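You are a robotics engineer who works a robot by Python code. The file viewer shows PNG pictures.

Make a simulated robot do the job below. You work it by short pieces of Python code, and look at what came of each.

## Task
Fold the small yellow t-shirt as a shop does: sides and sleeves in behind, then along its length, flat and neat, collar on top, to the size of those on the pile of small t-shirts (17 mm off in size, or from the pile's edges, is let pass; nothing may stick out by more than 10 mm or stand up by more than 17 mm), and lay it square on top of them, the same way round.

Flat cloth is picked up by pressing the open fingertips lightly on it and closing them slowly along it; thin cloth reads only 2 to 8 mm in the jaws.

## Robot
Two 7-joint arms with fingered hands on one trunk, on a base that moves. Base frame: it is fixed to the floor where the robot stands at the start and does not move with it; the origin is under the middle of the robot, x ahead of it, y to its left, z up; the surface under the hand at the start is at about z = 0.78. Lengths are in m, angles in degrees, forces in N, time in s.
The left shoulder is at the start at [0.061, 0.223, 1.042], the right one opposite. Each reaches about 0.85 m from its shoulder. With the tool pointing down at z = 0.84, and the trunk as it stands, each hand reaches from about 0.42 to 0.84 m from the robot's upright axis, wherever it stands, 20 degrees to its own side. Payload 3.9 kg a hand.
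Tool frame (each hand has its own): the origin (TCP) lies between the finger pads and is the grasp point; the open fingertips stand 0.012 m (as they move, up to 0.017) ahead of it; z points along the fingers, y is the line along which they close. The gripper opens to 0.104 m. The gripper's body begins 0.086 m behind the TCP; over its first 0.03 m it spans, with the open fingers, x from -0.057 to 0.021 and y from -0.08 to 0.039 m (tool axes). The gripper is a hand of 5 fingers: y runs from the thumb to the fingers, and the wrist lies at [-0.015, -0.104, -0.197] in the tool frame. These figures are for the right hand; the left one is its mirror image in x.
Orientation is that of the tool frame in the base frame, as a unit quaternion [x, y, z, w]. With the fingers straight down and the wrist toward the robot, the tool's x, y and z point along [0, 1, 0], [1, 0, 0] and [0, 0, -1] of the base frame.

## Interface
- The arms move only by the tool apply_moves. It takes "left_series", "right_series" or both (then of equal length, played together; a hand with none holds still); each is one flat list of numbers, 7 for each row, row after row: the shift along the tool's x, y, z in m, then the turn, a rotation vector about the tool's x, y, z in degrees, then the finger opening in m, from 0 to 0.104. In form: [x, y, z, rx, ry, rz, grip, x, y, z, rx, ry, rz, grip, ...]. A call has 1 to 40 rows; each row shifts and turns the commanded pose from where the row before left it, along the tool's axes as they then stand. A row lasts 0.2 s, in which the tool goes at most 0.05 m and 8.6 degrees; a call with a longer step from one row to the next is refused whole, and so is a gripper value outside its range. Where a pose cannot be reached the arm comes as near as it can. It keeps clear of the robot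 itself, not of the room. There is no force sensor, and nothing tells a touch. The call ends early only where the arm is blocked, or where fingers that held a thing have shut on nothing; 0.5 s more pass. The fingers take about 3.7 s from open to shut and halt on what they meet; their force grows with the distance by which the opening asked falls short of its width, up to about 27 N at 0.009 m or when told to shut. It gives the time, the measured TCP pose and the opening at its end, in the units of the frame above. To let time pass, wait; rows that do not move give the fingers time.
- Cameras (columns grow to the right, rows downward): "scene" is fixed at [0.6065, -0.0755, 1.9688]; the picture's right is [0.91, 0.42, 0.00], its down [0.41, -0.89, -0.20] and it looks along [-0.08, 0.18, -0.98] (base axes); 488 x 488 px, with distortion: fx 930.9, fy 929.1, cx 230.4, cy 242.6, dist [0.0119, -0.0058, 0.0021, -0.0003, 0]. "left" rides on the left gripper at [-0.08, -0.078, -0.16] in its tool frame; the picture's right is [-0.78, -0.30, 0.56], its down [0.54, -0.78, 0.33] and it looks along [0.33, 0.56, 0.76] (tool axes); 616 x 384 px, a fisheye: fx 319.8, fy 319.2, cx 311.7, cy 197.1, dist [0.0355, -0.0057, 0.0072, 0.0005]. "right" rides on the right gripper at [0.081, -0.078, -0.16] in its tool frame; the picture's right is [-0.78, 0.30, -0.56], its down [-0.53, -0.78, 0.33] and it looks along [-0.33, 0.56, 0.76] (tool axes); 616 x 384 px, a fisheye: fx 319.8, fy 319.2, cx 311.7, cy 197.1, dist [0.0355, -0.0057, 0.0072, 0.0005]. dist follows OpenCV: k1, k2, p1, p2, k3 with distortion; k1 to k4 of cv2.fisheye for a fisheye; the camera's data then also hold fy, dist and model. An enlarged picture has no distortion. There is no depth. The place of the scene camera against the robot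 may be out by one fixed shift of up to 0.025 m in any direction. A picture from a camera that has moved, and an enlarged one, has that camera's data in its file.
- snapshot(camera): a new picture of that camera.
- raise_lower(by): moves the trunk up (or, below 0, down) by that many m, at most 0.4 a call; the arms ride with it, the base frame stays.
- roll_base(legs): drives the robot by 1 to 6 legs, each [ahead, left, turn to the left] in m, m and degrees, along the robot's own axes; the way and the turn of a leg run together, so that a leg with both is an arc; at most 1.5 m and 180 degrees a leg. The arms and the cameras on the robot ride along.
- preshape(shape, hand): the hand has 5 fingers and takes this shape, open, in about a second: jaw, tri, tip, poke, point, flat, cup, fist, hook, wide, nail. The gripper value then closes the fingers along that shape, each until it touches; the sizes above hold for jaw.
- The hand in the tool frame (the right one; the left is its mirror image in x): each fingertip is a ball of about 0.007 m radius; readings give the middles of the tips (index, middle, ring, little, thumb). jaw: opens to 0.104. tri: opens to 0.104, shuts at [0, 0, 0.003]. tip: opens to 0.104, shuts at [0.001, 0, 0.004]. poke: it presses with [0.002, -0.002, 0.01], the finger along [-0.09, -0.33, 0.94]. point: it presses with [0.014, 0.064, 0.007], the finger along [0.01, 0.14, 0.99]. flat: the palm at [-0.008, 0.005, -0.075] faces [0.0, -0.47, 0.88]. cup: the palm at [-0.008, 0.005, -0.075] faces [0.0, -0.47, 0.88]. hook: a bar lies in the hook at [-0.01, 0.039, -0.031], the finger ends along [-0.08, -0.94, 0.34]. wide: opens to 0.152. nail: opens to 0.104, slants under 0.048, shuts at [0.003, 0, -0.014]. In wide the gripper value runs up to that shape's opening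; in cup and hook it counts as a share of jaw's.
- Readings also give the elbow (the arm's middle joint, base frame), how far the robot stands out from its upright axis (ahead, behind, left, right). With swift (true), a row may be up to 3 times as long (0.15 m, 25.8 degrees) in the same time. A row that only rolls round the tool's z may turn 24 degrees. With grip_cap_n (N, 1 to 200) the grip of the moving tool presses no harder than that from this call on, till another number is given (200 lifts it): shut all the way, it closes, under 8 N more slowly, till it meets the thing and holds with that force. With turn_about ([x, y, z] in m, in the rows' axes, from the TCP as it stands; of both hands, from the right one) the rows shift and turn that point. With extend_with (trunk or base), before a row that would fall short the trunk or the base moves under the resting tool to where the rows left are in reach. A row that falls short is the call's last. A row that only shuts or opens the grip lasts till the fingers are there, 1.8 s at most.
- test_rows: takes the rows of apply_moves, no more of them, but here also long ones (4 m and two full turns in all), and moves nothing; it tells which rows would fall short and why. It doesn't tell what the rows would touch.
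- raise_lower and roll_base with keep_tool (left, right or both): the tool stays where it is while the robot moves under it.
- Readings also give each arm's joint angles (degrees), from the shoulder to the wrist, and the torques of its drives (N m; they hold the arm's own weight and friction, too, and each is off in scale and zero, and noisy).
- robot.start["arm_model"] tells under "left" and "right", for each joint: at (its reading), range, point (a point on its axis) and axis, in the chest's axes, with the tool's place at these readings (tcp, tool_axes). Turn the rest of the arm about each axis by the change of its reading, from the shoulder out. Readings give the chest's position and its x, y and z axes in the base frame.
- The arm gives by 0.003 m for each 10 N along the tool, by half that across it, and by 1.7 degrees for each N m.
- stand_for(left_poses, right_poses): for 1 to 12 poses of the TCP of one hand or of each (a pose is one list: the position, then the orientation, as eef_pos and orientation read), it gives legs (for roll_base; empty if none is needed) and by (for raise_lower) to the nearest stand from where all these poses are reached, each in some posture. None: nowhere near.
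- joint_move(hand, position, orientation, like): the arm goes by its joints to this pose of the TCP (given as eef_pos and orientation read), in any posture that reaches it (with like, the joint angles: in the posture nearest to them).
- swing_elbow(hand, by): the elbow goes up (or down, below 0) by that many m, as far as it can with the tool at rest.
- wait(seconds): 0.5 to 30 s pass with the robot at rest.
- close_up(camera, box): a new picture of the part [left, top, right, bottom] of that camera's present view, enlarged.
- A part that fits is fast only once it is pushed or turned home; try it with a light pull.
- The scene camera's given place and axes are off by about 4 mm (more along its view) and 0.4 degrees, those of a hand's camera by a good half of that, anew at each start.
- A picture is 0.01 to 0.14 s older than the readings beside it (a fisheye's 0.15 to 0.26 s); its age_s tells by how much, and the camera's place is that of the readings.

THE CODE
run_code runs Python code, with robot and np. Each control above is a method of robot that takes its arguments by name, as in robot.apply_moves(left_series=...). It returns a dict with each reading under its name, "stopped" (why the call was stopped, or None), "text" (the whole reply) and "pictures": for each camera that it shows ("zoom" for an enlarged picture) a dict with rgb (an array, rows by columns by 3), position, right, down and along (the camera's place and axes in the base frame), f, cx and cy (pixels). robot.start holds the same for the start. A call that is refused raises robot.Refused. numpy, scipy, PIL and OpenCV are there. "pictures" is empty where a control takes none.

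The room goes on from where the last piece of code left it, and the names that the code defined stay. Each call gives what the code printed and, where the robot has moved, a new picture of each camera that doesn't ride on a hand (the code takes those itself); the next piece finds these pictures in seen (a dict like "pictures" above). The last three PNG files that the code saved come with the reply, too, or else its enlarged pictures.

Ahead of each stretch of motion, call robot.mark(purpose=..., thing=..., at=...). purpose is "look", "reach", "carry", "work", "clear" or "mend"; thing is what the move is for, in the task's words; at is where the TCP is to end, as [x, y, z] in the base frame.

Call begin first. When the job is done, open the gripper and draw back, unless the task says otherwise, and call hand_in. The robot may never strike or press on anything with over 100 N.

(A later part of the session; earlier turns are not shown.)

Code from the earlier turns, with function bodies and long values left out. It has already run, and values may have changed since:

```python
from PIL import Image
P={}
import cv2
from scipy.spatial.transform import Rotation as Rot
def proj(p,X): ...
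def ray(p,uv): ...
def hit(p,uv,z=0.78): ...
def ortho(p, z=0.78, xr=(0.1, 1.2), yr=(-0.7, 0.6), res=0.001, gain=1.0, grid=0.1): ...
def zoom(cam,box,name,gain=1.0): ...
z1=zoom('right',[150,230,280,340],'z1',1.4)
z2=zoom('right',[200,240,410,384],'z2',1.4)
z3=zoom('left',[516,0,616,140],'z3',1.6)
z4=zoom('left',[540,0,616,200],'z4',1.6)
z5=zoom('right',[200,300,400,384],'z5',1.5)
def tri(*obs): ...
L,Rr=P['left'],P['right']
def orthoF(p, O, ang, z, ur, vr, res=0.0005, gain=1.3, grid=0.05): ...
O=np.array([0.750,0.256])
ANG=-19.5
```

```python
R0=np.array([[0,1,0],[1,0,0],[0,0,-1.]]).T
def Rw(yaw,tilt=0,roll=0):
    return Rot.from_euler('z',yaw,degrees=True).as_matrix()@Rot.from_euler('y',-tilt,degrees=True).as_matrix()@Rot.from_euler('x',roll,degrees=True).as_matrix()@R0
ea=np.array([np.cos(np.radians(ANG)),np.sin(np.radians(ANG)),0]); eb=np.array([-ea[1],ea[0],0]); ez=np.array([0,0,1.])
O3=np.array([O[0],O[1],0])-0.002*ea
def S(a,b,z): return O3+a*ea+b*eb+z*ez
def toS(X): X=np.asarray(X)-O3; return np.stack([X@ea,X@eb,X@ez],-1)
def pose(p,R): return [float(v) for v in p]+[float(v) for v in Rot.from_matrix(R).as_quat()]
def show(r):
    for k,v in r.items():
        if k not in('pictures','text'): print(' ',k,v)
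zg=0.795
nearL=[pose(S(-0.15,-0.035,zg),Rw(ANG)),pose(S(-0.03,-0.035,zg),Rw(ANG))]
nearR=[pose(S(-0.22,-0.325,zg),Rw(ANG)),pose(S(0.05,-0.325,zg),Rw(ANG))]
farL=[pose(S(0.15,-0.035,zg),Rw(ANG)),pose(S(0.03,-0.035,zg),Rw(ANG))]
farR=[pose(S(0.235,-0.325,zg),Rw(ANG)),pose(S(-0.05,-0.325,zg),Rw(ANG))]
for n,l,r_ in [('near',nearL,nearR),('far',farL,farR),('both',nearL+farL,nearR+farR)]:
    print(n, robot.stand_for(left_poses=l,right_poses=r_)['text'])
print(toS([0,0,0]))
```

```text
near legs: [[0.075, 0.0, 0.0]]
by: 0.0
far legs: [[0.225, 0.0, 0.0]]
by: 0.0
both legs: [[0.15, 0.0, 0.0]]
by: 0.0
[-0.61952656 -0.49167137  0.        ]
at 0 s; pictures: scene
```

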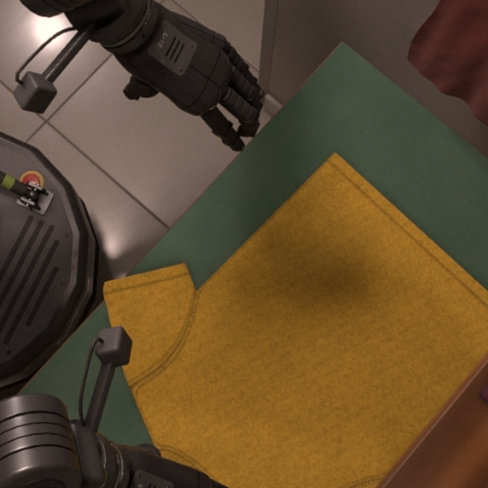

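```python
from scipy.optimize import least_squares
AM=robot.start['arm_model']
def fk(h,q,cp,cR):
    m=AM[h]; T=np.eye(4); pts=[]
    for i in range(7):
        p=np.array(m['point'][i]); a=np.array(m['axis'][i]); a=a/np.linalg.norm(a)
        pts.append((T@np.r_[p,1])[:3])
        Ri=Rot.from_rotvec(a*np.radians(q[i]-m['at'][i])).as_matrix()
        Ti=np.eye(4);Ti[:3,:3]=Ri;Ti[:3,3]=p-Ri@p; T=T@Ti
    tcp=(T@np.r_[m['tcp'],1])[:3]; Rt=T[:3,:3]@np.array(m['tool_axes']).T
    return cp+cR@tcp, cR@Rt, cp+np.array(pts)@cR.T
def chest(r): return np.array(r['chest position']),np.array(r['chest axes']).T
st=robot.start; cp,cR=chest(st)
for h in('left','right'):
    p,R,pts=fk(h,st[h+'_joint angles'],cp,cR); print(p,st[h+'_eef_pos'],pts[3],st[h+'_elbow'],pts[1],pts[5])
cR2=cR.T
for h in('left',):
    p,R,pts=fk(h,st[h+'_joint angles'],cp,cR2); print(p,st[h+'_eef_pos'],pts[3],st[h+'_elbow'],pts[1],pts[5])
# wall end, towel
w=hit(L,[(778/2,740/2),(778/2,630/2)],0.0); print('wall',toS(w))
def hitb(p,uv,b):
    d=ray(p,uv);o=np.array(p['position']); t=(b-toS(o)[1])/(d@eb); return toS(o+d*t[:,None])
print(hitb(L,[(330/2,160/2),(262/2,410/2),(505/2,455/2),(515/2,295/2),(305/2,145/2)],0.17))
print(hitb(P['scene'],[(408,59),(440,0),(487,125)],0.17))
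print('base front',toS(hit(P['scene'],[(100,270),(60,350),(50,160)],0.0)),toS(hit(P['scene'],[(100,270),(60,350),(50,160)],0.25)))
print('table',toS(hit(L,[(551/2,150/2),(655/2,618/2),(1231/2,487/2)],0.78)),toS(hit(z5,[(586,310),(470,612)],0.78)))
```

```text
[0.44779203 0.18149999 1.09944078] [0.4504, 0.1822, 1.0977] [0.24673002 0.45768548 1.17667588] [0.247, 0.458, 1.176] [0.06105558 0.2230964  1.04191756] [0.34344136 0.19678302 1.29667406]
[ 0.58804326 -0.14330204  1.05216328] [0.5907, -0.1428, 1.0505] [ 0.34722949 -0.37659431  1.08916971] [0.347, -0.377, 1.089] [ 0.06101944 -0.22300368  1.04189929] [ 0.48369035 -0.15851744  1.24938122]
[0.40201241 0.18143934 1.24672776] [0.4504, 0.1822, 1.0977] [0.18656096 0.45757183 1.24775464] [0.247, 0.458, 1.176] [0.06088891 0.22309984 1.05566933] [0.2344272  0.19656841 1.39407064]
wall [[-0.46762209  0.20358512  0.        ]
 [-0.24314889  0.1901683   0.        ]]
[[ 0.12290074  0.17        1.07376445]
 [-0.13049092  0.17        1.07438917]
 [-0.08918315  0.17        0.80768851]
 [ 0.10645732  0.17        0.80731857]
 [ 0.12145229  0.17        1.10294187]]
[[-0.19949441  0.17        0.76845426]
 [-0.1951118   0.17        0.95246253]
 [-0.05912754  0.17        0.77700117]]
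base front [[-4.62129588e-01 -3.10366331e-01  0.00000000e+00]
 [-3.99396211e-01 -4.88261120e-01  0.00000000e+00]
 [-7.17447053e-01 -2.15851606e-01 -2.22044605e-16]] [[-0.40631926 -0.31671799  0.25      ]
 [-0.35155182 -0.47202354  0.25      ]
 [-0.62921628 -0.23420483  0.25      ]]
table [[ 0.35780973  0.15138701  0.78      ]
 [-0.26107916  0.01411821  0.78      ]
 [-0.24189885 -0.44075591  0.78      ]] [[ 0.16339937 -0.76735434  0.78      ]
 [-0.01232567 -0.77193548  0.78      ]]
at 0 s; pictures: none, as the robot has not moved
```

```python
cp0,cR0=chest(robot.start)
def chest_at(a,b,hd):  # robot at S(a,b), heading hd (base frame)
    Rz=Rot.from_euler('z',hd,degrees=True).as_matrix()
    return S(a,b,0)+Rz@cp0, Rz@cR0
def ik(h,p,R,cp,cR,q0,ez_=None,w=0.0005):
    lo,hi=np.array(AM[h]['range']).T
    def f(q):
        P_,R_,pts=fk(h,q,cp,cR)
        e=[P_-p,0.2*Rot.from_matrix(R_@R.T).as_rotvec(),w*np.radians(q-q0)]
        if ez_ is not None: e.append([0.05*(pts[3][2]-ez_)])
        return np.concatenate(e)
    s=least_squares(f,np.clip(q0,lo+3.1,hi-3.1),bounds=(lo+3,hi-3),x_scale=50)
    P_,R_,pts=fk(h,s.x,cp,cR)
    return s.x,np.linalg.norm(P_-p),np.degrees(np.linalg.norm(Rot.from_matrix(R_@R.T).as_rotvec())),pts
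qs={h:np.array(robot.start[h+'_joint angles']) for h in('left','right')}
np.set_printoptions(precision=3,suppress=True,linewidth=150)
for stand in [(-0.50,-0.38,ANG),(-0.50,-0.42,ANG+15)]:
    cp,cR=chest_at(*stand); print('stand',stand)
    for h,pts_ in (('left',[(-0.15,-0.035,zg),(-0.09,-0.035,0.87),(-0.03,-0.035,zg),(0.15,-0.035,zg)]),('right',[(-0.22,-0.325,zg),(-0.09,-0.325,0.93),(0.05,-0.325,zg),(0.235,-0.325,zg)])):
        q=qs[h]
        for t in pts_:
            q,e,er,pts=ik(h,S(*t),Rw(ANG),cp,cR,q)
            print(h,t,q.round(0),round(e,4),round(er,1),'elbow',toS(pts[3]))
```

```text
stand (-0.5, -0.38, -19.5)
left (-0.15, -0.035, 0.795) [ 120.  103. -120.  141.   55.  -59.   46.] 0.0072 2.0 elbow [-0.49   0.166  1.013]
left (-0.09, -0.035, 0.87) [ 128.   92. -112.  135.   68.  -68.   47.] 0.0 0.0 elbow [-0.428  0.171  1.039]
left (-0.03, -0.035, 0.795) [ 117.   81. -118.  123.   56.  -53.   55.] 0.0 0.0 elbow [-0.368  0.163  1.053]
left (0.15, -0.035, 0.795) [ 108.   53. -111.   81.   75.  -44.   38.] 0.0 0.0 elbow [-0.227  0.092  1.063]
right (-0.22, -0.325, 0.795) [  97.   -5. -100.  133. -125.  112.  -46.] 0.0 0.0 elbow [-0.115 -0.557  1.022]
right (-0.09, -0.325, 0.93) [ 110.    8.  -82.  116. -113.  105.  -78.] 0.0 0.0 elbow [-0.117 -0.632  1.099]
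right (0.05, -0.325, 0.795) [  98.    9.  -96.   92. -130.   81.  -92.] 0.0 0.0 elbow [-0.113 -0.636  1.025]
right (0.235, -0.325, 0.795) [  95.  -17.  -87.   16. -119.   56. -139.] 0.0 0.0 elbow [-0.133 -0.489  1.014]
stand (-0.5, -0.42, -4.5)
left (-0.15, -0.035, 0.795) [ 105.   80. -106.  130.   57.  -53.   47.] 0.0 0.0 elbow [-0.507  0.139  1.043]
left (-0.09, -0.035, 0.87) [ 113.   70. -100.  120.   72.  -60.   41.] 0.0 0.0 elbow [-0.455  0.135  1.067]
left (-0.03, -0.035, 0.795) [ 103.   60. -103.  108.   63.  -50.   44.] 0.0 0.0 elbow [-0.396  0.123  1.047]
left (0.15, -0.035, 0.795) [ 97.  30. -95.  57.  81. -48.  17.] 0.0 0.0 elbow [-0.252  0.027  1.025]
right (-0.22, -0.325, 0.795) [ 102.   -2. -102.  133. -116.  112.  -32.] 0.0 0.0 elbow [-0.076 -0.505  1.048]
right (-0.09, -0.325, 0.93) [ 115.   17.  -87.  120. -107.  106.  -66.] 0.0 0.0 elbow [-0.066 -0.614  1.125]
right (0.05, -0.325, 0.795) [ 102.   22. -102.  100. -127.   83.  -81.] 0.0 0.0 elbow [-0.056 -0.638  1.05 ]
right (0.235, -0.325, 0.795) [  98.   10.  -97.   50. -120.   64. -115.] 0.0 0.0 elbow [-0.059 -0.574  1.029]
at 0 s; pictures: none, as the robot has not moved
```

```python
from scipy.spatial.transform import Slerp
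state={'r':robot.start}
def meas(h,r=None):
    r=r or state['r']; return np.array(r[h+'_eef_pos']),Rot.from_quat(r[h+'_orientation']).as_matrix()
CMD={h:(*meas(h),0.104) for h in('left','right')}
def rows_from(h,path,start=None):
    p,R,g=start or CMD[h]; out=[]
    for (p2,R2,g2) in path:
        out+=list(R.T@(np.array(p2)-p))+list(np.degrees(Rot.from_matrix(R.T@R2).as_rotvec()))+[g2]
        p,R=np.array(p2),R2
    return [float(x) for x in out]
def trows(Lp=None,Rp=None):
    kw={}
    if Lp: kw['left_series']=rows_from('left',Lp)
    if Rp: kw['right_series']=rows_from('right',Rp)
    r=robot.test_rows(**kw); print(r['text']); return r
Rg=Rw(ANG)
Lp=[(S(-0.15,-0.035,0.85),Rg,0.04),(S(-0.15,-0.035,zg),Rg,0.04),(S(-0.09,-0.035,0.87),Rg,0.0),(S(-0.03,-0.035,zg+0.01),Rg,0.0)]
Rp=[(S(-0.22,-0.325,0.85),Rg,0.04),(S(-0.22,-0.325,zg),Rg,0.04),(S(-0.09,-0.325,0.92),Rg,0.0),(S(0.05,-0.325,zg+0.01),Rg,0.0)]
r=trows(Lp,Rp)
```

```text
every row is in reach
left fingertips at the last pose, as now bent (base frame): [[0.76, 0.208, 0.803], [0.766, 0.224, 0.802], [0.773, 0.24, 0.806], [0.775, 0.255, 0.825], [0.651, 0.253, 0.804]]
right fingertips at the last pose, as now bent (base frame): [[0.743, -0.08, 0.803], [0.738, -0.097, 0.802], [0.732, -0.113, 0.806], [0.725, -0.126, 0.825], [0.63, -0.047, 0.804]]
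at 0 s; pictures: scene
```

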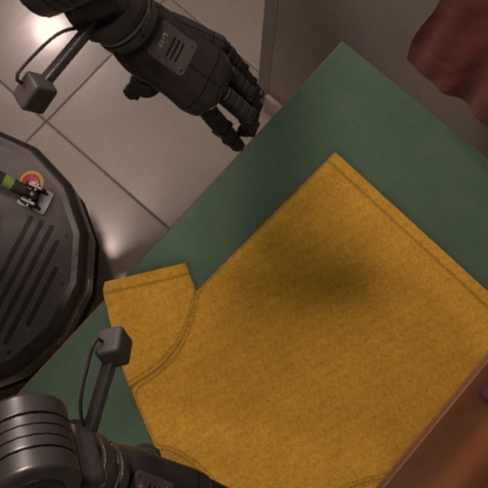

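```python
LOG=[]
def run(Lp=None,Rp=None,quiet=False,**kw):
    if Lp: kw['left_series']=rows_from('left',Lp)
    if Rp: kw['right_series']=rows_from('right',Rp)
    r=robot.apply_moves(**kw); state['r']=r
    for h,pp in(('left',Lp),('right',Rp)):
        if pp: CMD[h]=(np.array(pp[-1][0]),pp[-1][1],pp[-1][2])
    if not quiet: rep(r)
    return r
def rep(r=None):
    r=r or state['r']
    print('t',r['t'],'stopped',r['stopped'],'base',r.get('robot x, y, heading'),'chest',r.get('chest position'))
    for h in('left','right'):
        p,R=meas(h,r); e=p-CMD[h][0]
        tips=np.array(r[h+'_fingertips'])
        print(h,'S',toS(p).round(4),'err mm',(1000*np.array([e@ea,e@eb,e[2]])).round(1),'rot',np.degrees(Rot.from_matrix(CMD[h][1].T@R).as_rotvec()).round(1),'gap',r[h+'_finger_gap'],'elbow',toS(r[h+'_elbow']).round(3))
        print('   tips(tool mm)',(tips*1000).round(1).tolist()); print('   q',r[h+'_joint angles'],'tq',r[h+'_joint torques'])
def seg(a,b,n,ease=True,gfun=None):
    sl=Slerp([0,1],Rot.from_matrix([a[1],b[1]])); out=[]
    for i in range(1,n+1):
        t=i/n; s=(0.5-0.5*np.cos(np.pi*t))*0.7+0.3*t if ease else t
        out.append((np.array(a[0])*(1-s)+np.array(b[0])*s,sl(min(s,1)).as_matrix(),b[2] if gfun is None else gfun(t)))
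    return out
SH=[]
def snap(cams=('left','right'),save=True,gain=1.4):
    out={}
    for c in cams:
        p=robot.snapshot(camera=c)['pictures'][c]; out[c]=p
        if c!='scene': p['tool']=meas(c); p['hand']=c
        if save:
            im=Image.fromarray(np.clip(p['rgb']*gain,0,255).astype(np.uint8)); im.resize((im.width*2,im.height*2),Image.LANCZOS).save(c+'.png')
    SH.append(out); return out
for c in('left','right'): P[c]['tool']=meas(c,robot.start); P[c]['hand']=c
SH.append(P)
tl=(S(-0.165,-0.055,0.95),Rg,0.06); tr=(S(-0.20,-0.355,0.94),Rg,0.06)
robot.mark(purpose='reach',thing='near side of the yellow t-shirt (hem corner and sleeve)',at=[float(v) for v in S(-0.215,-0.325,zg)])
r=run(seg(CMD['left'],tl,9),seg(CMD['right'],tr,9))
P1=snap()
```

```text
t 3.1 stopped None base [-0.0018, 0.0022, 0.1] chest [0.0235, 0.0014, 1.0493]
left S [-0.166 -0.056  0.952] err mm [-1.3 -0.9  1.8] rot [0.1 0.1 0. ] gap 0.0599 elbow [-0.552  0.053  1.086]
   tips(tool mm) [[-6.2, 36.5, 4.1], [10.3, 37.7, 4.0], [26.8, 37.8, -0.9], [43.3, 40.4, -11.8], [0.7, -37.9, 3.5]]
   q [113.0, 58.2, -87.5, 99.4, 84.2, -67.9, 24.1] tq [19.07, -2.62, 9.04, -1.69, -0.4, 0.95, 0.06]
right S [-0.201 -0.355  0.941] err mm [-0.8  0.   1.4] rot [-0.2 -0.1 -0.2] gap 0.0602 elbow [-0.19  -0.649  1.177]
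   tips(tool mm) [[6.5, 37.2, 3.2], [-10.6, 37.7, 3.7], [-27.1, 38.3, 0.5], [-43.5, 39.7, -11.5], [0.8, -38.4, 2.6]]
   q [125.3, 15.6, -95.4, 115.4, -100.6, 98.4, -63.6] tq [12.56, -1.2, 6.85, -0.99, -0.57, 0.31, 0.04]
at 3 s; pictures: scene, left.png, right.png
```

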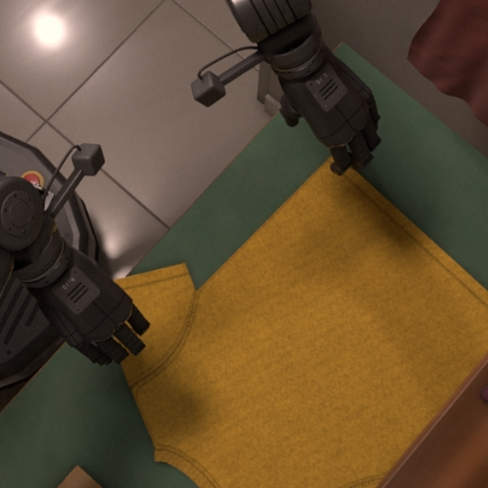

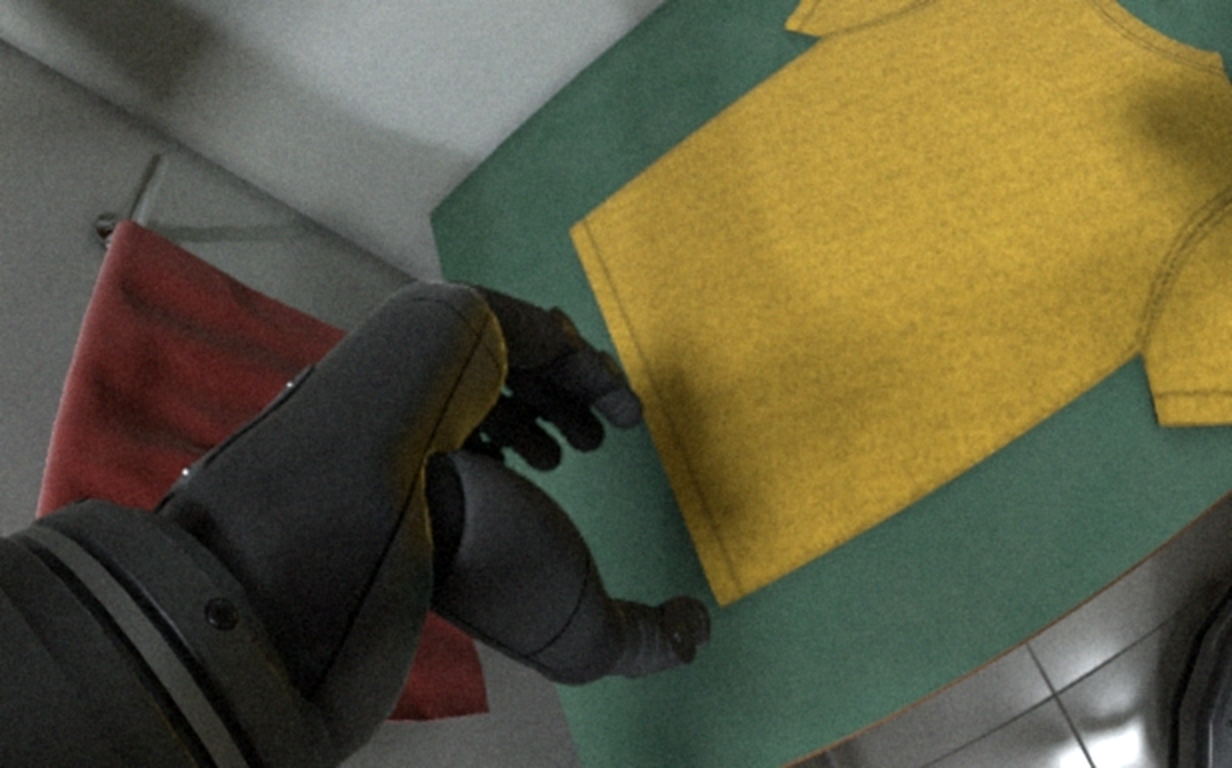

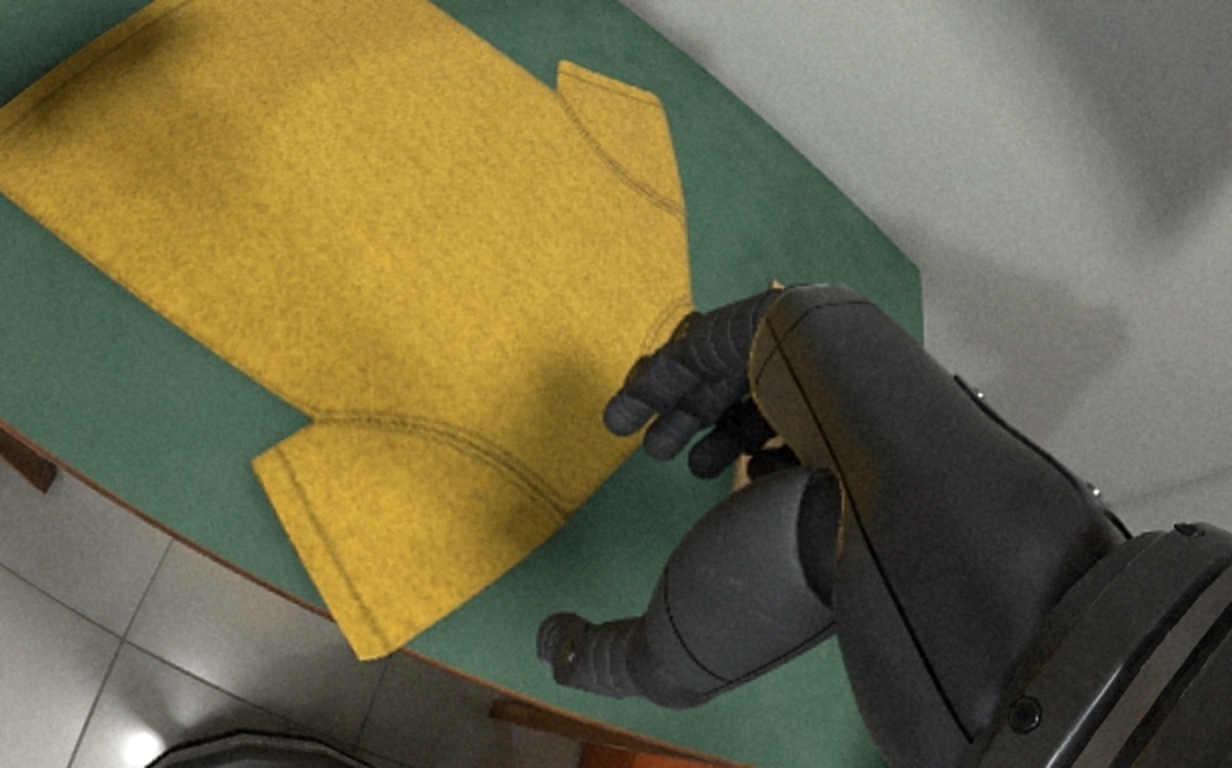

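```python
CAL={'left':np.zeros(6),'right':np.zeros(6),'scene':np.zeros(6)}
def cal(p,x=None,cam=None):
    cam=cam or p.get('hand','scene'); x=CAL[cam] if x is None else x
    B=np.array([p['right'],p['down'],p['along']],float).T
    U_,_,Vt=np.linalg.svd(B); B=U_@Vt
    B2=B@Rot.from_rotvec(np.radians(x[3:])).as_matrix()
    q=dict(p); q['position']=np.array(p['position'])+B@(x[:3]/1000); q['right'],q['down'],q['along']=B2.T
    return q
def patch(p,c,z,half=0.03,res=0.0007):
    g=np.arange(-half,half,res); A,B=np.meshgrid(g,g,indexing='ij')
    Q=S(c[0],c[1],z)+A[...,None]*ea+B[...,None]*eb
    uv=proj(p,Q).astype(np.float32); H,W=p['rgb'].shape[:2]
    if uv.min()<2 or uv[...,0].max()>W-3 or uv[...,1].max()>H-3: return None
    im=cv2.remap(p['rgb'],uv[...,0],uv[...,1],cv2.INTER_CUBIC).astype(np.float32)
    if (im.sum(-1)<90).mean()>0.01 : return None
    yel=(im[...,0]>1.6*im[...,2])
    if yel.mean()<0.9: return None
    gI=np.log(im[...,0]+im[...,1]+5); gI=cv2.GaussianBlur(gI,(0,0),1.5)-cv2.GaussianBlur(gI,(0,0),6)
    return np.clip(gI,-0.08,0.08)
views=[P['left'],P['right'],P1['left'],P1['right'],P['scene']]
def matches(views,z=0.783):
    M=[]
    for a in np.arange(-0.21,0.22,0.035):
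        for b in np.arange(-0.40,-0.02,0.035):
            for i,vi in enumerate(views):
                ti=patch(cal(vi),(a,b),z,0.02)
                if ti is None: continue
                for j,vj in enumerate(views):
                    if j<=i: continue
                    sj=patch(cal(vj),(a,b),z,0.02+0.0007*16)
                    if sj is None: continue
                    c=cv2.matchTemplate(sj,ti,cv2.TM_CCOEFF_NORMED); k=np.unravel_index(c.argmax(),c.shape)
                    if c.max()<0.5 or min(k)==0 or k[0]>=c.shape[0]-1 or k[1]>=c.shape[1]-1: continue
                    f=lambda m,c0,p_:0.5*(m-p_)/(m-2*c0+p_)
                    da=(k[0]+f(c[k[0]-1,k[1]],c[k],c[k[0]+1,k[1]])-16)*0.0007; db=(k[1]+f(c[k[0],k[1]-1],c[k],c[k[0],k[1]+1])-16)*0.0007
                    M.append((i,j,proj(cal(vi),S(a,b,z)),proj(cal(vj),S(a+da,b+db,z)),c.max(),da,db))
    return M
CAL['scene'][:3]=np.array([P['scene']['right'],P['scene']['down'],P['scene']['along']])@np.array([15,0,0])
M=matches(views)
import collections
for k in sorted(set((m[0],m[1]) for m in M)):
    d=np.array([m[5:] for m in M if (m[0],m[1])==k])*1000; print(k,len(d),np.median(d,0),d.std(0))
```

```text
(0, 1) 79 [-5.399 -2.183] [0.763 0.768]
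(0, 2) 62 [ 0.798 -1.483] [0.319 0.357]
(0, 3) 80 [-3.408 -1.18 ] [1.493 1.547]
(0, 4) 71 [-3.508  2.443] [0.7   1.286]
(1, 2) 61 [6.138 0.419] [0.487 0.537]
(1, 3) 76 [2.012 1.035] [0.701 0.463]
(1, 4) 69 [1.832 4.281] [1.246 1.08 ]
(2, 3) 62 [-4.311  0.751] [0.79  0.914]
(2, 4) 67 [-4.37   3.713] [0.755 0.56 ]
(3, 4) 72 [0.404 2.893] [1.675 1.468]
at 3 s; pictures: none, as the robot has not moved
```

```python
z7=zoom('right',[220,300,400,384],'z7',1.5); z7['hand']='right'
z8=zoom('left',[516,0,616,120],'z8',1.4); z8['hand']='left'
```

```text
z7 (616, 616, 3) {'position': array([0.392, 0.091, 1.1  ]), 'right': array([ 0.021, -0.828,  0.56 ]), 'down': array([-0.909, -0.249, -0.334]), 'along': array([ 0.416, -0.502, -0.758]), 'f': 954.2, 'cx': 314.0, 'cy': -171.8, 'age_s': 0.231}
z8 (616, 616, 3) {'position': array([0.473, 0.21 , 1.111]), 'right': array([-0.539, -0.632, -0.557]), 'down': array([-0.553,  0.764, -0.331]), 'along': array([ 0.635,  0.13 , -0.762]), 'f': 733.4, 'cx': -546.4, 'cy': 788.0, 'age_s': 0.188}
at 3 s; pictures: z7.png, z8.png
```

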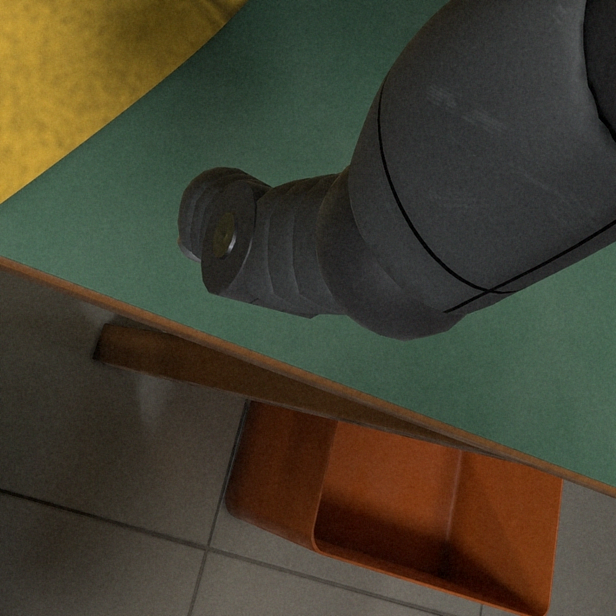

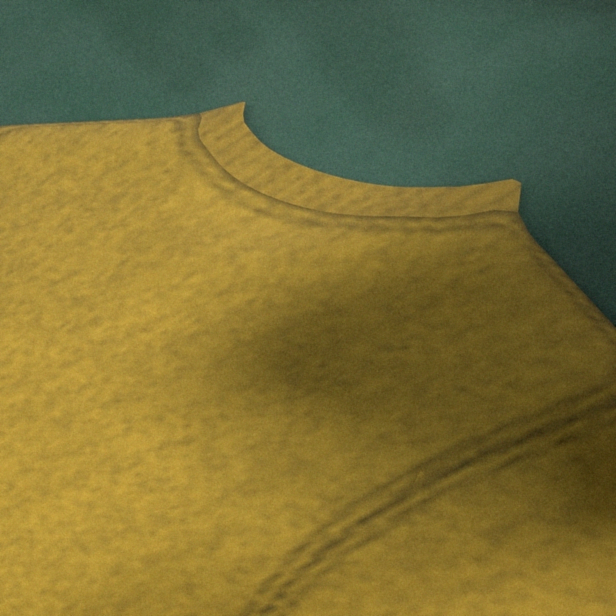

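```python
def solve(views,M,extra=[]):
    nv=len(views); names=[v.get('hand','scene') for v in views]; idx={'left':0,'right':6,'scene':12}
    G=collections.defaultdict(list)
    for m in M: G[(m[0],m[1])].append(m)
    def f(x):
        vs=[]
        for i,v in enumerate(views):
            xx=x[idx[names[i]]:idx[names[i]]+6]+(x[19+6*i:25+6*i] if names[i]!='scene' else 0)
            vs.append(cal(v,xx))
        z=x[18]/1000; e=[]
        for (i,j),ms in G.items():
            A=hit(vs[i],[m[2] for m in ms],z);B=hit(vs[j],[m[3] for m in ms],z)
            e.append(((A-B)[:,:2]*1000/0.8).ravel())
        pri=[x[0:3]/2.2,x[3:6]/0.22,x[6:9]/2.2,x[9:12]/0.22,x[12:15]/20,x[15:18]/0.4]
        for i in range(nv): pri+=[x[19+6*i:22+6*i]/0.6,x[22+6*i:25+6*i]/0.1]
        return np.concatenate(e+pri)
    x0=np.zeros(19+6*nv); x0[18]=783; x0[12:15]=CAL['scene'][:3]
    s=least_squares(f,x0,loss='soft_l1'); C=np.linalg.inv(s.jac.T@s.jac)
    print('L',s.x[:6],'R',s.x[6:12],'S',s.x[12:18],'z',s.x[18],'+-',np.sqrt(C[18,18]),'rms',np.sqrt(np.mean(s.fun**2)))
    return s.x
x=solve(views,M)
CAL['left'],CAL['right'],CAL['scene']=x[:6].copy(),x[6:12].copy(),x[12:18].copy()
print('leg',toS(hit(z7,[(100,340)],0)),'bin foot',toS(hit(z7,[(228,510),(245,402)],0)),'rim',toS(hit(z7,[(315,545),(548,612)],0.28)))
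for c in('left','right'):
    p=cal(P1[c]); im=cv2.resize(np.clip(p['rgb']*1.8,0,255).astype(np.uint8),None,fx=4,fy=4,interpolation=cv2.INTER_CUBIC)
    pt,Rt=P1[c]['tool']
    for t in state['r'][c+'_fingertips']:
        X=pt+Rt@np.array(t); uv=proj(p,X); rad=0.007/np.linalg.norm(X-p['position'])*p['f']*4
        cv2.circle(im,tuple(int(v) for v in (uv+.5)*4),int(rad),(255,0,0),1)
    Image.fromarray(im[650:1450,900:1600]).save('f_'+c+'.png')
Image.fromarray(np.hstack([np.array(Image.open('f_'+c+'.png')) for c in('left','right')])).save('a.png')
Image.fromarray(orthoF(cal(P1['right']),O3,ANG,x[18]/1000,(-0.3,0.3),(-0.5,0.05))).save('b.png')
Image.fromarray(orthoF(cal(P1['left']),O3,ANG,x[18]/1000,(-0.3,0.3),(-0.5,0.05))).save('c.png')
```

```text
L [-0.012  0.796 -1.901 -0.065  0.056  0.125] R [-0.149 -3.5    3.962 -0.092 -0.048 -0.063] S [11.738  2.806 -5.896 -0.255 -0.018  0.126] z 785.0734989296245 +- 2.7021208475497023 rms 0.6103021704710196
leg [[-0.199 -0.74   0.   ]] bin foot [[-0.301 -0.957  0.   ]
 [-0.2   -0.938  0.   ]] rim [[-0.298 -0.876  0.28 ]
 [-0.283 -1.16   0.28 ]]
at 3 s; pictures: a.png, b.png, c.png
```

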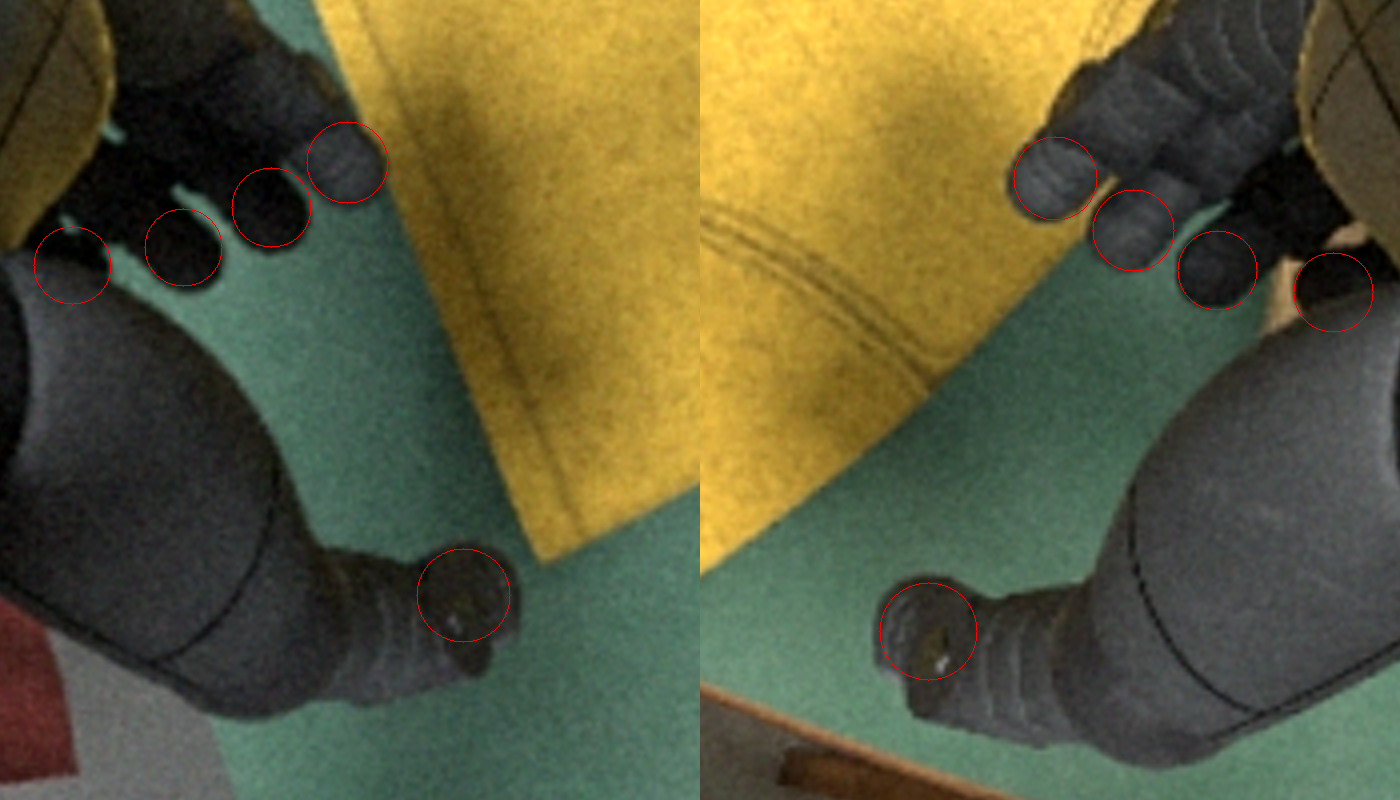

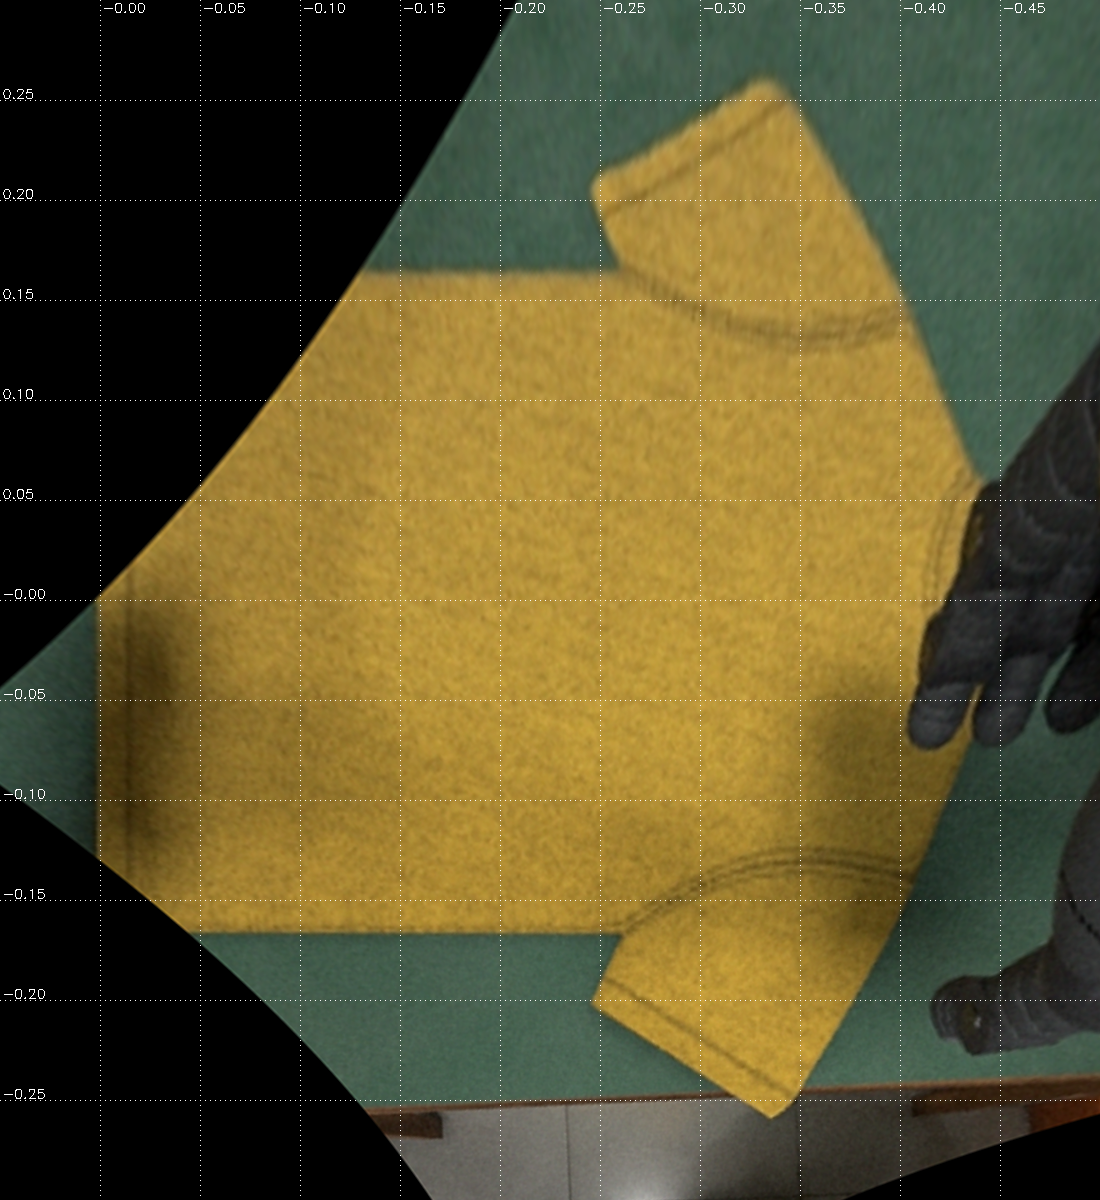

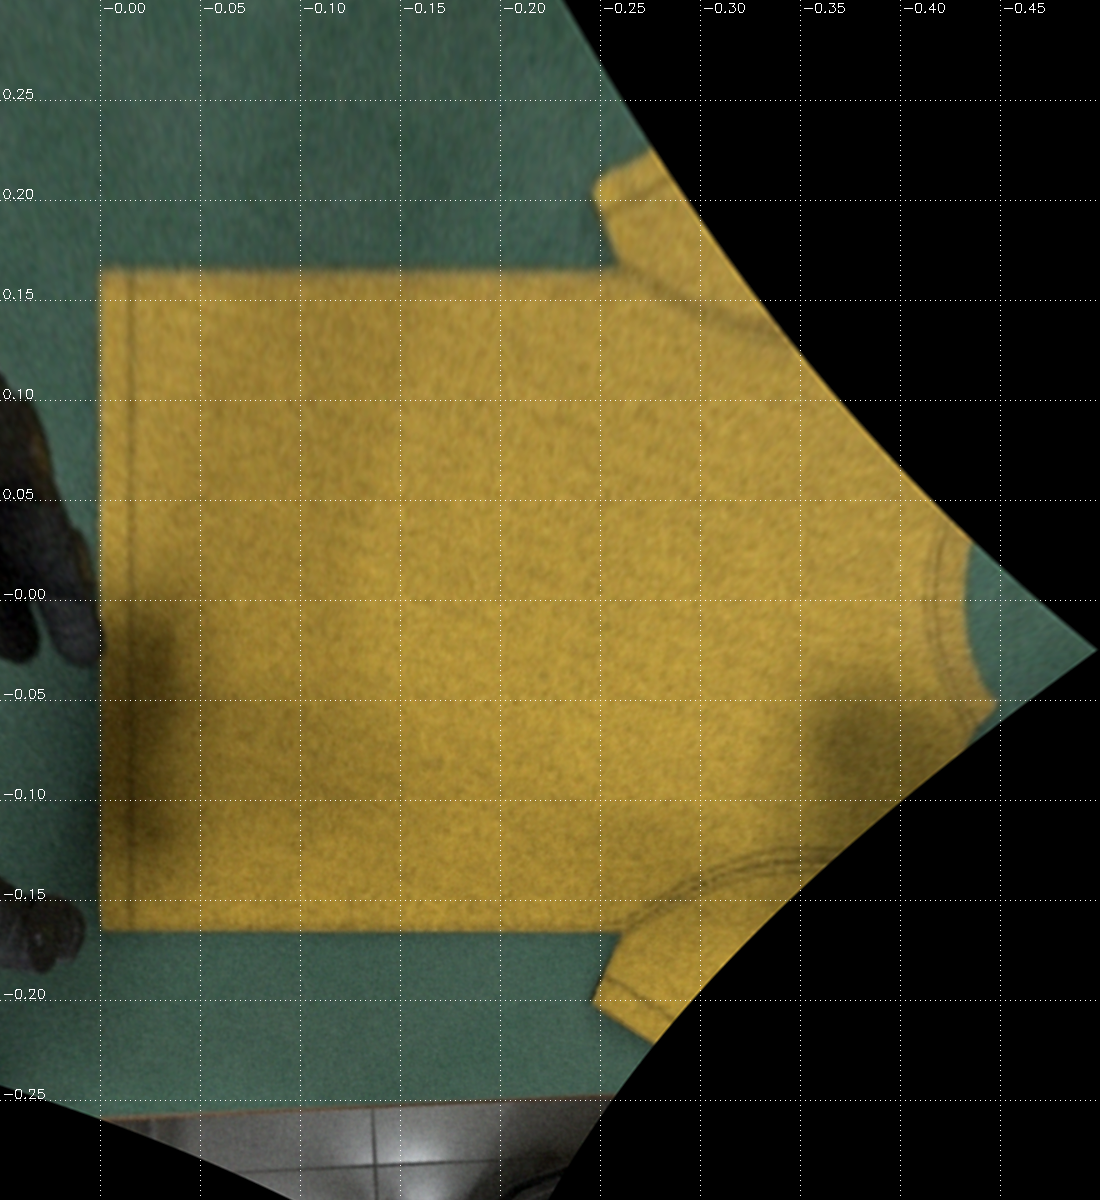

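```python
for z_ in(z3,z4): z_['hand']='left'
for z_ in(z1,z2,z5): z_['hand']='right'
c4,c5=cal(z4),cal(z5)
for n,a,b in[('board',(205,178),(329,33)),('blue FL',(311,158),(333,126)),('blue NL',(575,368),(98,522)),('collar',(156,312),(152,78))]:
    X,e=tri((c4,a),(c5,b)); print(n,toS(X),e)
ims=[orthoF(c,O3,ANG,zz,(-0.15,0.17),(-0.78,-0.48),res=0.0005,gain=1.6,grid=0.02) for c,zz in((c4,0.822),(c5,0.822))]
Image.fromarray(np.hstack(ims)).save('a.png')
print('board corners',toS(hit(c5,[(329,33),(567,289)],0.788)),toS(hit(c4,[(205,178),(461,467)],0.788)))
```

```text
board [ 0.159 -0.513  0.773] [0.0, 0.0]
blue FL [ 0.097 -0.534  0.816] [0.0, 0.0]
blue NL [-0.093 -0.552  0.818] [0.0003, 0.0003]
collar [ 0.058 -0.453  0.775] [0.0003, 0.0003]
board corners [[ 0.15  -0.508  0.788]
 [ 0.16  -0.737  0.788]] [[ 0.145 -0.505  0.788]
 [-0.118 -0.518  0.788]]
at 3 s; pictures: a.png
```

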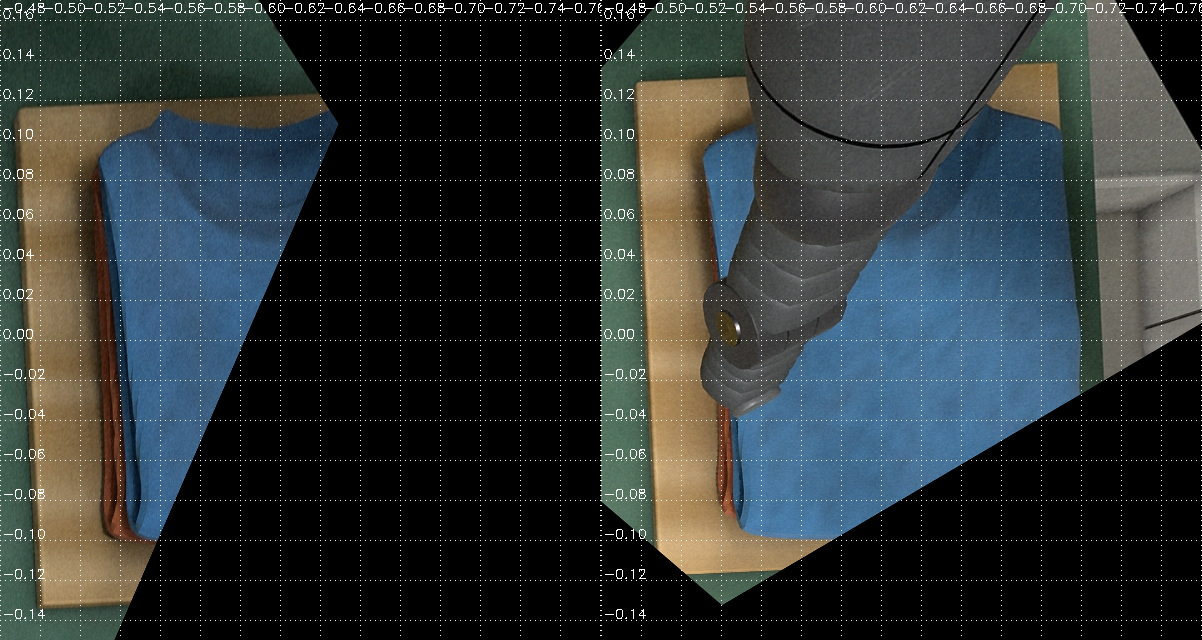

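```python
tl=(S(-0.1425,-0.035,0.800),Rg,0.03); tr=(S(-0.212,-0.317,0.800),Rg,0.03)
r=run(seg(CMD['left'],tl,8),seg(CMD['right'],tr,8))
P2=snap(save=False)
def tipzoom(name='a',box=None,gain=1.6):
    out={}
    for c,bx in(('left',[250,170,410,330]),('right',[213,170,373,330])):
        p=robot.close_up(camera=c,box=bx)['pictures']['zoom']; p['hand']=c; out[c]=p
    Image.fromarray(np.clip(np.hstack([out[c]['rgb'] for c in out])*float(gain),0,255).astype(np.uint8)).save(name+'.png'); return out
Z2=tipzoom()
```

```text
t 5.1 stopped None base [-0.0018, 0.0022, 0.1] chest [0.0243, 0.0019, 1.0485]
left S [-0.143 -0.036  0.802] err mm [-0.7 -1.4  1.6] rot [0.1 0.1 0.1] gap 0.0294 elbow [-0.541  0.053  1.032]
   tips(tool mm) [[-6.8, 21.9, 4.0], [11.0, 22.0, 4.5], [27.0, 22.9, 0.7], [42.7, 25.4, -11.9], [-0.2, -22.9, 3.1]]
   q [97.7, 57.0, -93.7, 94.9, 73.4, -49.7, 24.4] tq [20.44, 0.21, 9.2, -0.31, -0.32, 1.04, 0.05]
right S [-0.213 -0.318  0.801] err mm [-0.7 -1.   0.9] rot [-0.2 -0.1 -0.1] gap 0.0297 elbow [-0.179 -0.585  1.099]
   tips(tool mm) [[6.5, 21.4, 4.3], [-11.5, 21.1, 3.7], [-27.2, 22.7, 0.0], [-42.6, 24.9, -12.0], [0.6, -22.5, 3.4]]
   q [111.3, 5.4, -107.8, 111.7, -116.1, 92.7, -52.1] tq [12.77, -1.16, 7.1, 0.08, -0.57, 0.38, 0.11]
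at 5 s; pictures: scene, a.png
```

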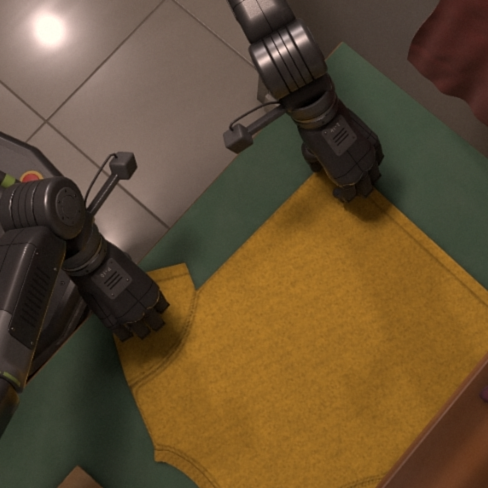

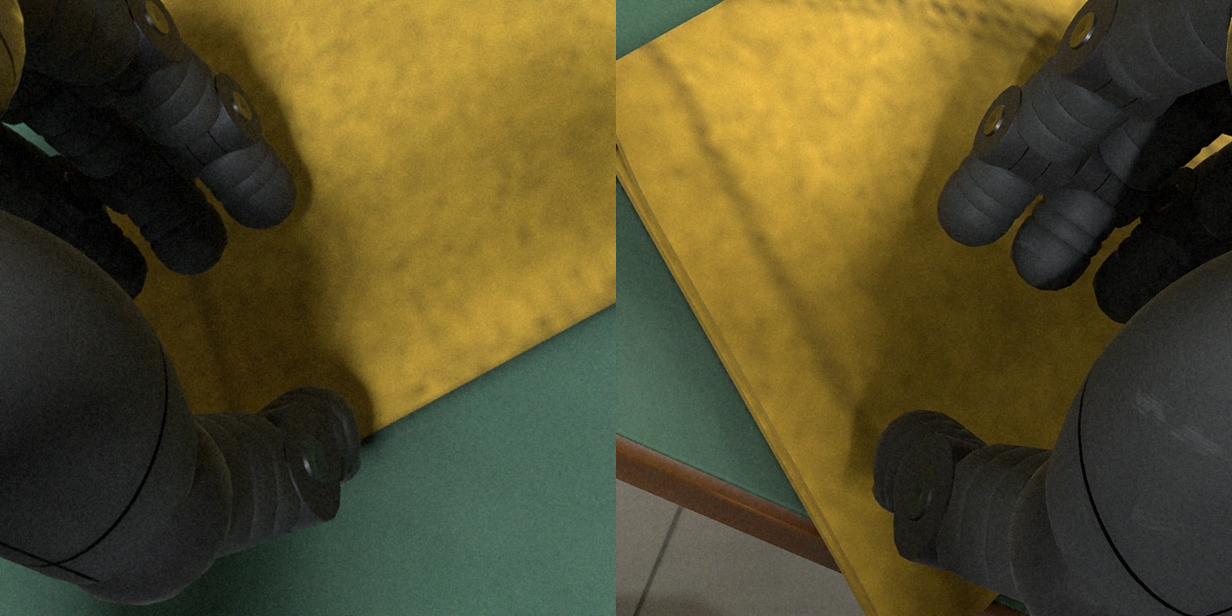

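```python
views=[P['left'],P['right'],P1['left'],P1['right'],P['scene'],P2['left'],P2['right']]
M=matches(views,0.785)
for k in sorted(set((m[0],m[1]) for m in M)):
    d=np.array([m[5:] for m in M if (m[0],m[1])==k])*1000; print(k,len(d),np.median(d,0),d.std(0))
x=solve(views,M); print(x[19:].reshape(-1,6))
```

```text
(0, 1) 73 [ 0.427 -0.365] [0.287 0.276]
(0, 2) 58 [0.669 0.016] [0.252 0.307]
(0, 3) 76 [0.256 0.485] [0.289 0.238]
(0, 4) 72 [0.185 0.029] [0.21  0.231]
(0, 5) 21 [-3.261  1.443] [1.862 1.253]
(0, 6) 15 [-7.482  1.7  ] [1.665 1.879]
(1, 2) 58 [0.168 0.317] [0.177 0.169]
(1, 3) 71 [-0.198  0.85 ] [0.205 0.149]
(1, 4) 68 [-0.265  0.376] [0.144 0.106]
(1, 5) 19 [-5.191  1.693] [1.788 1.351]
(1, 6) 12 [-9.035  2.167] [1.459 1.542]
(2, 3) 64 [-0.41   0.562] [0.214 0.159]
(2, 4) 67 [-0.469  0.054] [0.191 0.117]
(2, 5) 25 [-4.475  1.327] [2.161 1.307]
(2, 6) 14 [-7.927  1.235] [1.667 1.623]
(3, 4) 68 [-0.067 -0.501] [0.146 0.135]
(3, 5) 22 [-3.218  0.891] [1.691 1.294]
(3, 6) 15 [-7.524  1.316] [1.766 1.86 ]
(4, 5) 27 [-3.917  1.244] [2.104 1.283]
(4, 6) 15 [-7.559  1.709] [1.766 1.829]
(5, 6) 6 [-5.365 -4.059] [0.5   0.336]
L [ 0.129  3.842 -3.982 -0.056  0.048  0.15 ] R [ 0.397 -0.832  3.259 -0.04   0.014 -0.064] S [ 10.754   1.987 -19.758  -0.282   0.006   0.118] z 777.7479660625651 +- 2.7406153567417837 rms 0.3028513882195752
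[[ 0.139  0.278 -0.537  0.053 -0.02  -0.047]
 [ 0.215 -0.417  0.286 -0.    -0.01  -0.002]
 [ 0.206  0.228  1.953 -0.082  0.005  0.019]
 [-1.778  0.9    0.728 -0.069 -0.036 -0.008]
 [ 0.     0.     0.     0.     0.     0.   ]
 [-0.38  -0.383 -0.373  0.006  0.026  0.057]
 [ 0.525 -0.23  -2.686  0.056  0.052 -0.004]]
at 5 s; pictures: none, as the robot has not moved
```

```python
r=robot.snapshot(camera='left'); print(r.keys()); print(r['text'][:1500])
P2b=snap(save=False)
for c in('left','right'): print(P2[c]['position'],P2b[c]['position'],P2[c]['age_s'],np.abs(P2[c]['rgb'].astype(float)-P2b[c]['rgb']).mean())
views=[P['left'],P['right'],P1['left'],P1['right'],P['scene'],P2b['left'],P2b['right']]
M=matches(views,0.785)
for k in sorted(set((m[0],m[1]) for m in M)):
    if k[1]>4:
        d=np.array([m[5:] for m in M if (m[0],m[1])==k])*1000; print(k,len(d),np.median(d,0),d.std(0))
x=solve(views,M); print(x[19:].reshape(-1,6))
```

```text
dict_keys(['stopped', 'text', 'taken', 'pictures'])
taken
[0.501 0.221 0.961] [0.501 0.221 0.961] 0.187 3.2223265016233764
[0.393 0.13  0.959] [0.393 0.13  0.959] 0.231 7.019952595147908
(0, 5) 20 [-3.225  1.487] [1.652 1.218]
(0, 6) 15 [-7.619  1.911] [1.681 1.88 ]
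(1, 5) 19 [-5.23   1.714] [1.774 1.356]
(1, 6) 12 [-9.014  2.268] [1.426 1.527]
(2, 5) 25 [-4.503  1.424] [2.12  1.325]
(2, 6) 13 [-7.95   0.693] [1.58  1.683]
(3, 5) 22 [-3.219  0.923] [1.661 1.293]
(3, 6) 15 [-7.56   1.376] [1.767 1.85 ]
(4, 5) 27 [-3.933  1.262] [2.088 1.303]
(4, 6) 15 [-7.656  1.788] [1.753 1.819]
(5, 6) 6 [-5.292 -4.011] [0.489 0.311]
L [ 0.138  3.845 -3.891 -0.05   0.05   0.146] R [ 0.404 -0.882  3.297 -0.044  0.014 -0.072] S [ 11.017   1.761 -19.709  -0.294  -0.006   0.122] z 777.7153518203776 +- 2.745899772195778 rms 0.3026066757761647
[[ 0.125  0.268 -0.562  0.049 -0.018 -0.045]
 [ 0.204 -0.411  0.283 -0.002 -0.008  0.004]
 [ 0.222  0.228  1.935 -0.082  0.002  0.023]
 [-1.805  0.935  0.736 -0.066 -0.034  0.001]
 [ 0.     0.     0.     0.     0.     0.   ]
 [-0.379 -0.371 -0.355  0.009  0.027  0.049]
 [ 0.551 -0.245 -2.659  0.054  0.049 -0.019]]
at 5 s; pictures: none, as the robot has not moved
```

```python
def down(zl,zr,n=2):
    out=[]
    for h,z in(('left',zl),('right',zr)):
        if z is None: out.append(None); continue
        p,R,g=CMD[h]; out.append(seg(CMD[h],(np.array([p[0],p[1],z]),R,g),n,ease=False))
    return run(*out)
r=down(0.789,0.789)
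Z3=tipzoom()
```

```text
t 5.7 stopped None base [-0.0018, 0.0022, 0.1] chest [0.0228, 0.0016, 1.0489]
left S [-0.143 -0.036  0.793] err mm [-0.4 -1.2  4.4] rot [-0.1  0.2  0. ] gap 0.0297 elbow [-0.539  0.052  1.028]
   tips(tool mm) [[-6.2, 20.7, 3.8], [10.7, 21.2, 4.4], [27.0, 22.9, 0.7], [42.7, 25.4, -11.9], [-0.2, -22.9, 3.1]]
   q [96.5, 56.7, -93.8, 94.4, 72.4, -48.6, 24.7] tq [16.93, 0.01, 6.94, -0.39, 0.01, 0.36, -0.02]
right S [-0.213 -0.318  0.794] err mm [-0.9 -0.7  4.8] rot [-0.4  0.1 -0.2] gap 0.0302 elbow [-0.179 -0.583  1.094]
   tips(tool mm) [[6.5, 21.4, 4.3], [-11.5, 21.1, 3.7], [-27.2, 22.7, 0.0], [-42.6, 24.9, -12.0], [0.6, -22.5, 3.4]]
   q [110.5, 5.1, -108.7, 111.4, -117.2, 92.2, -51.6] tq [10.61, -0.52, 5.06, 0.2, -0.01, 0.13, -0.09]
at 6 s; pictures: scene, a.png
```

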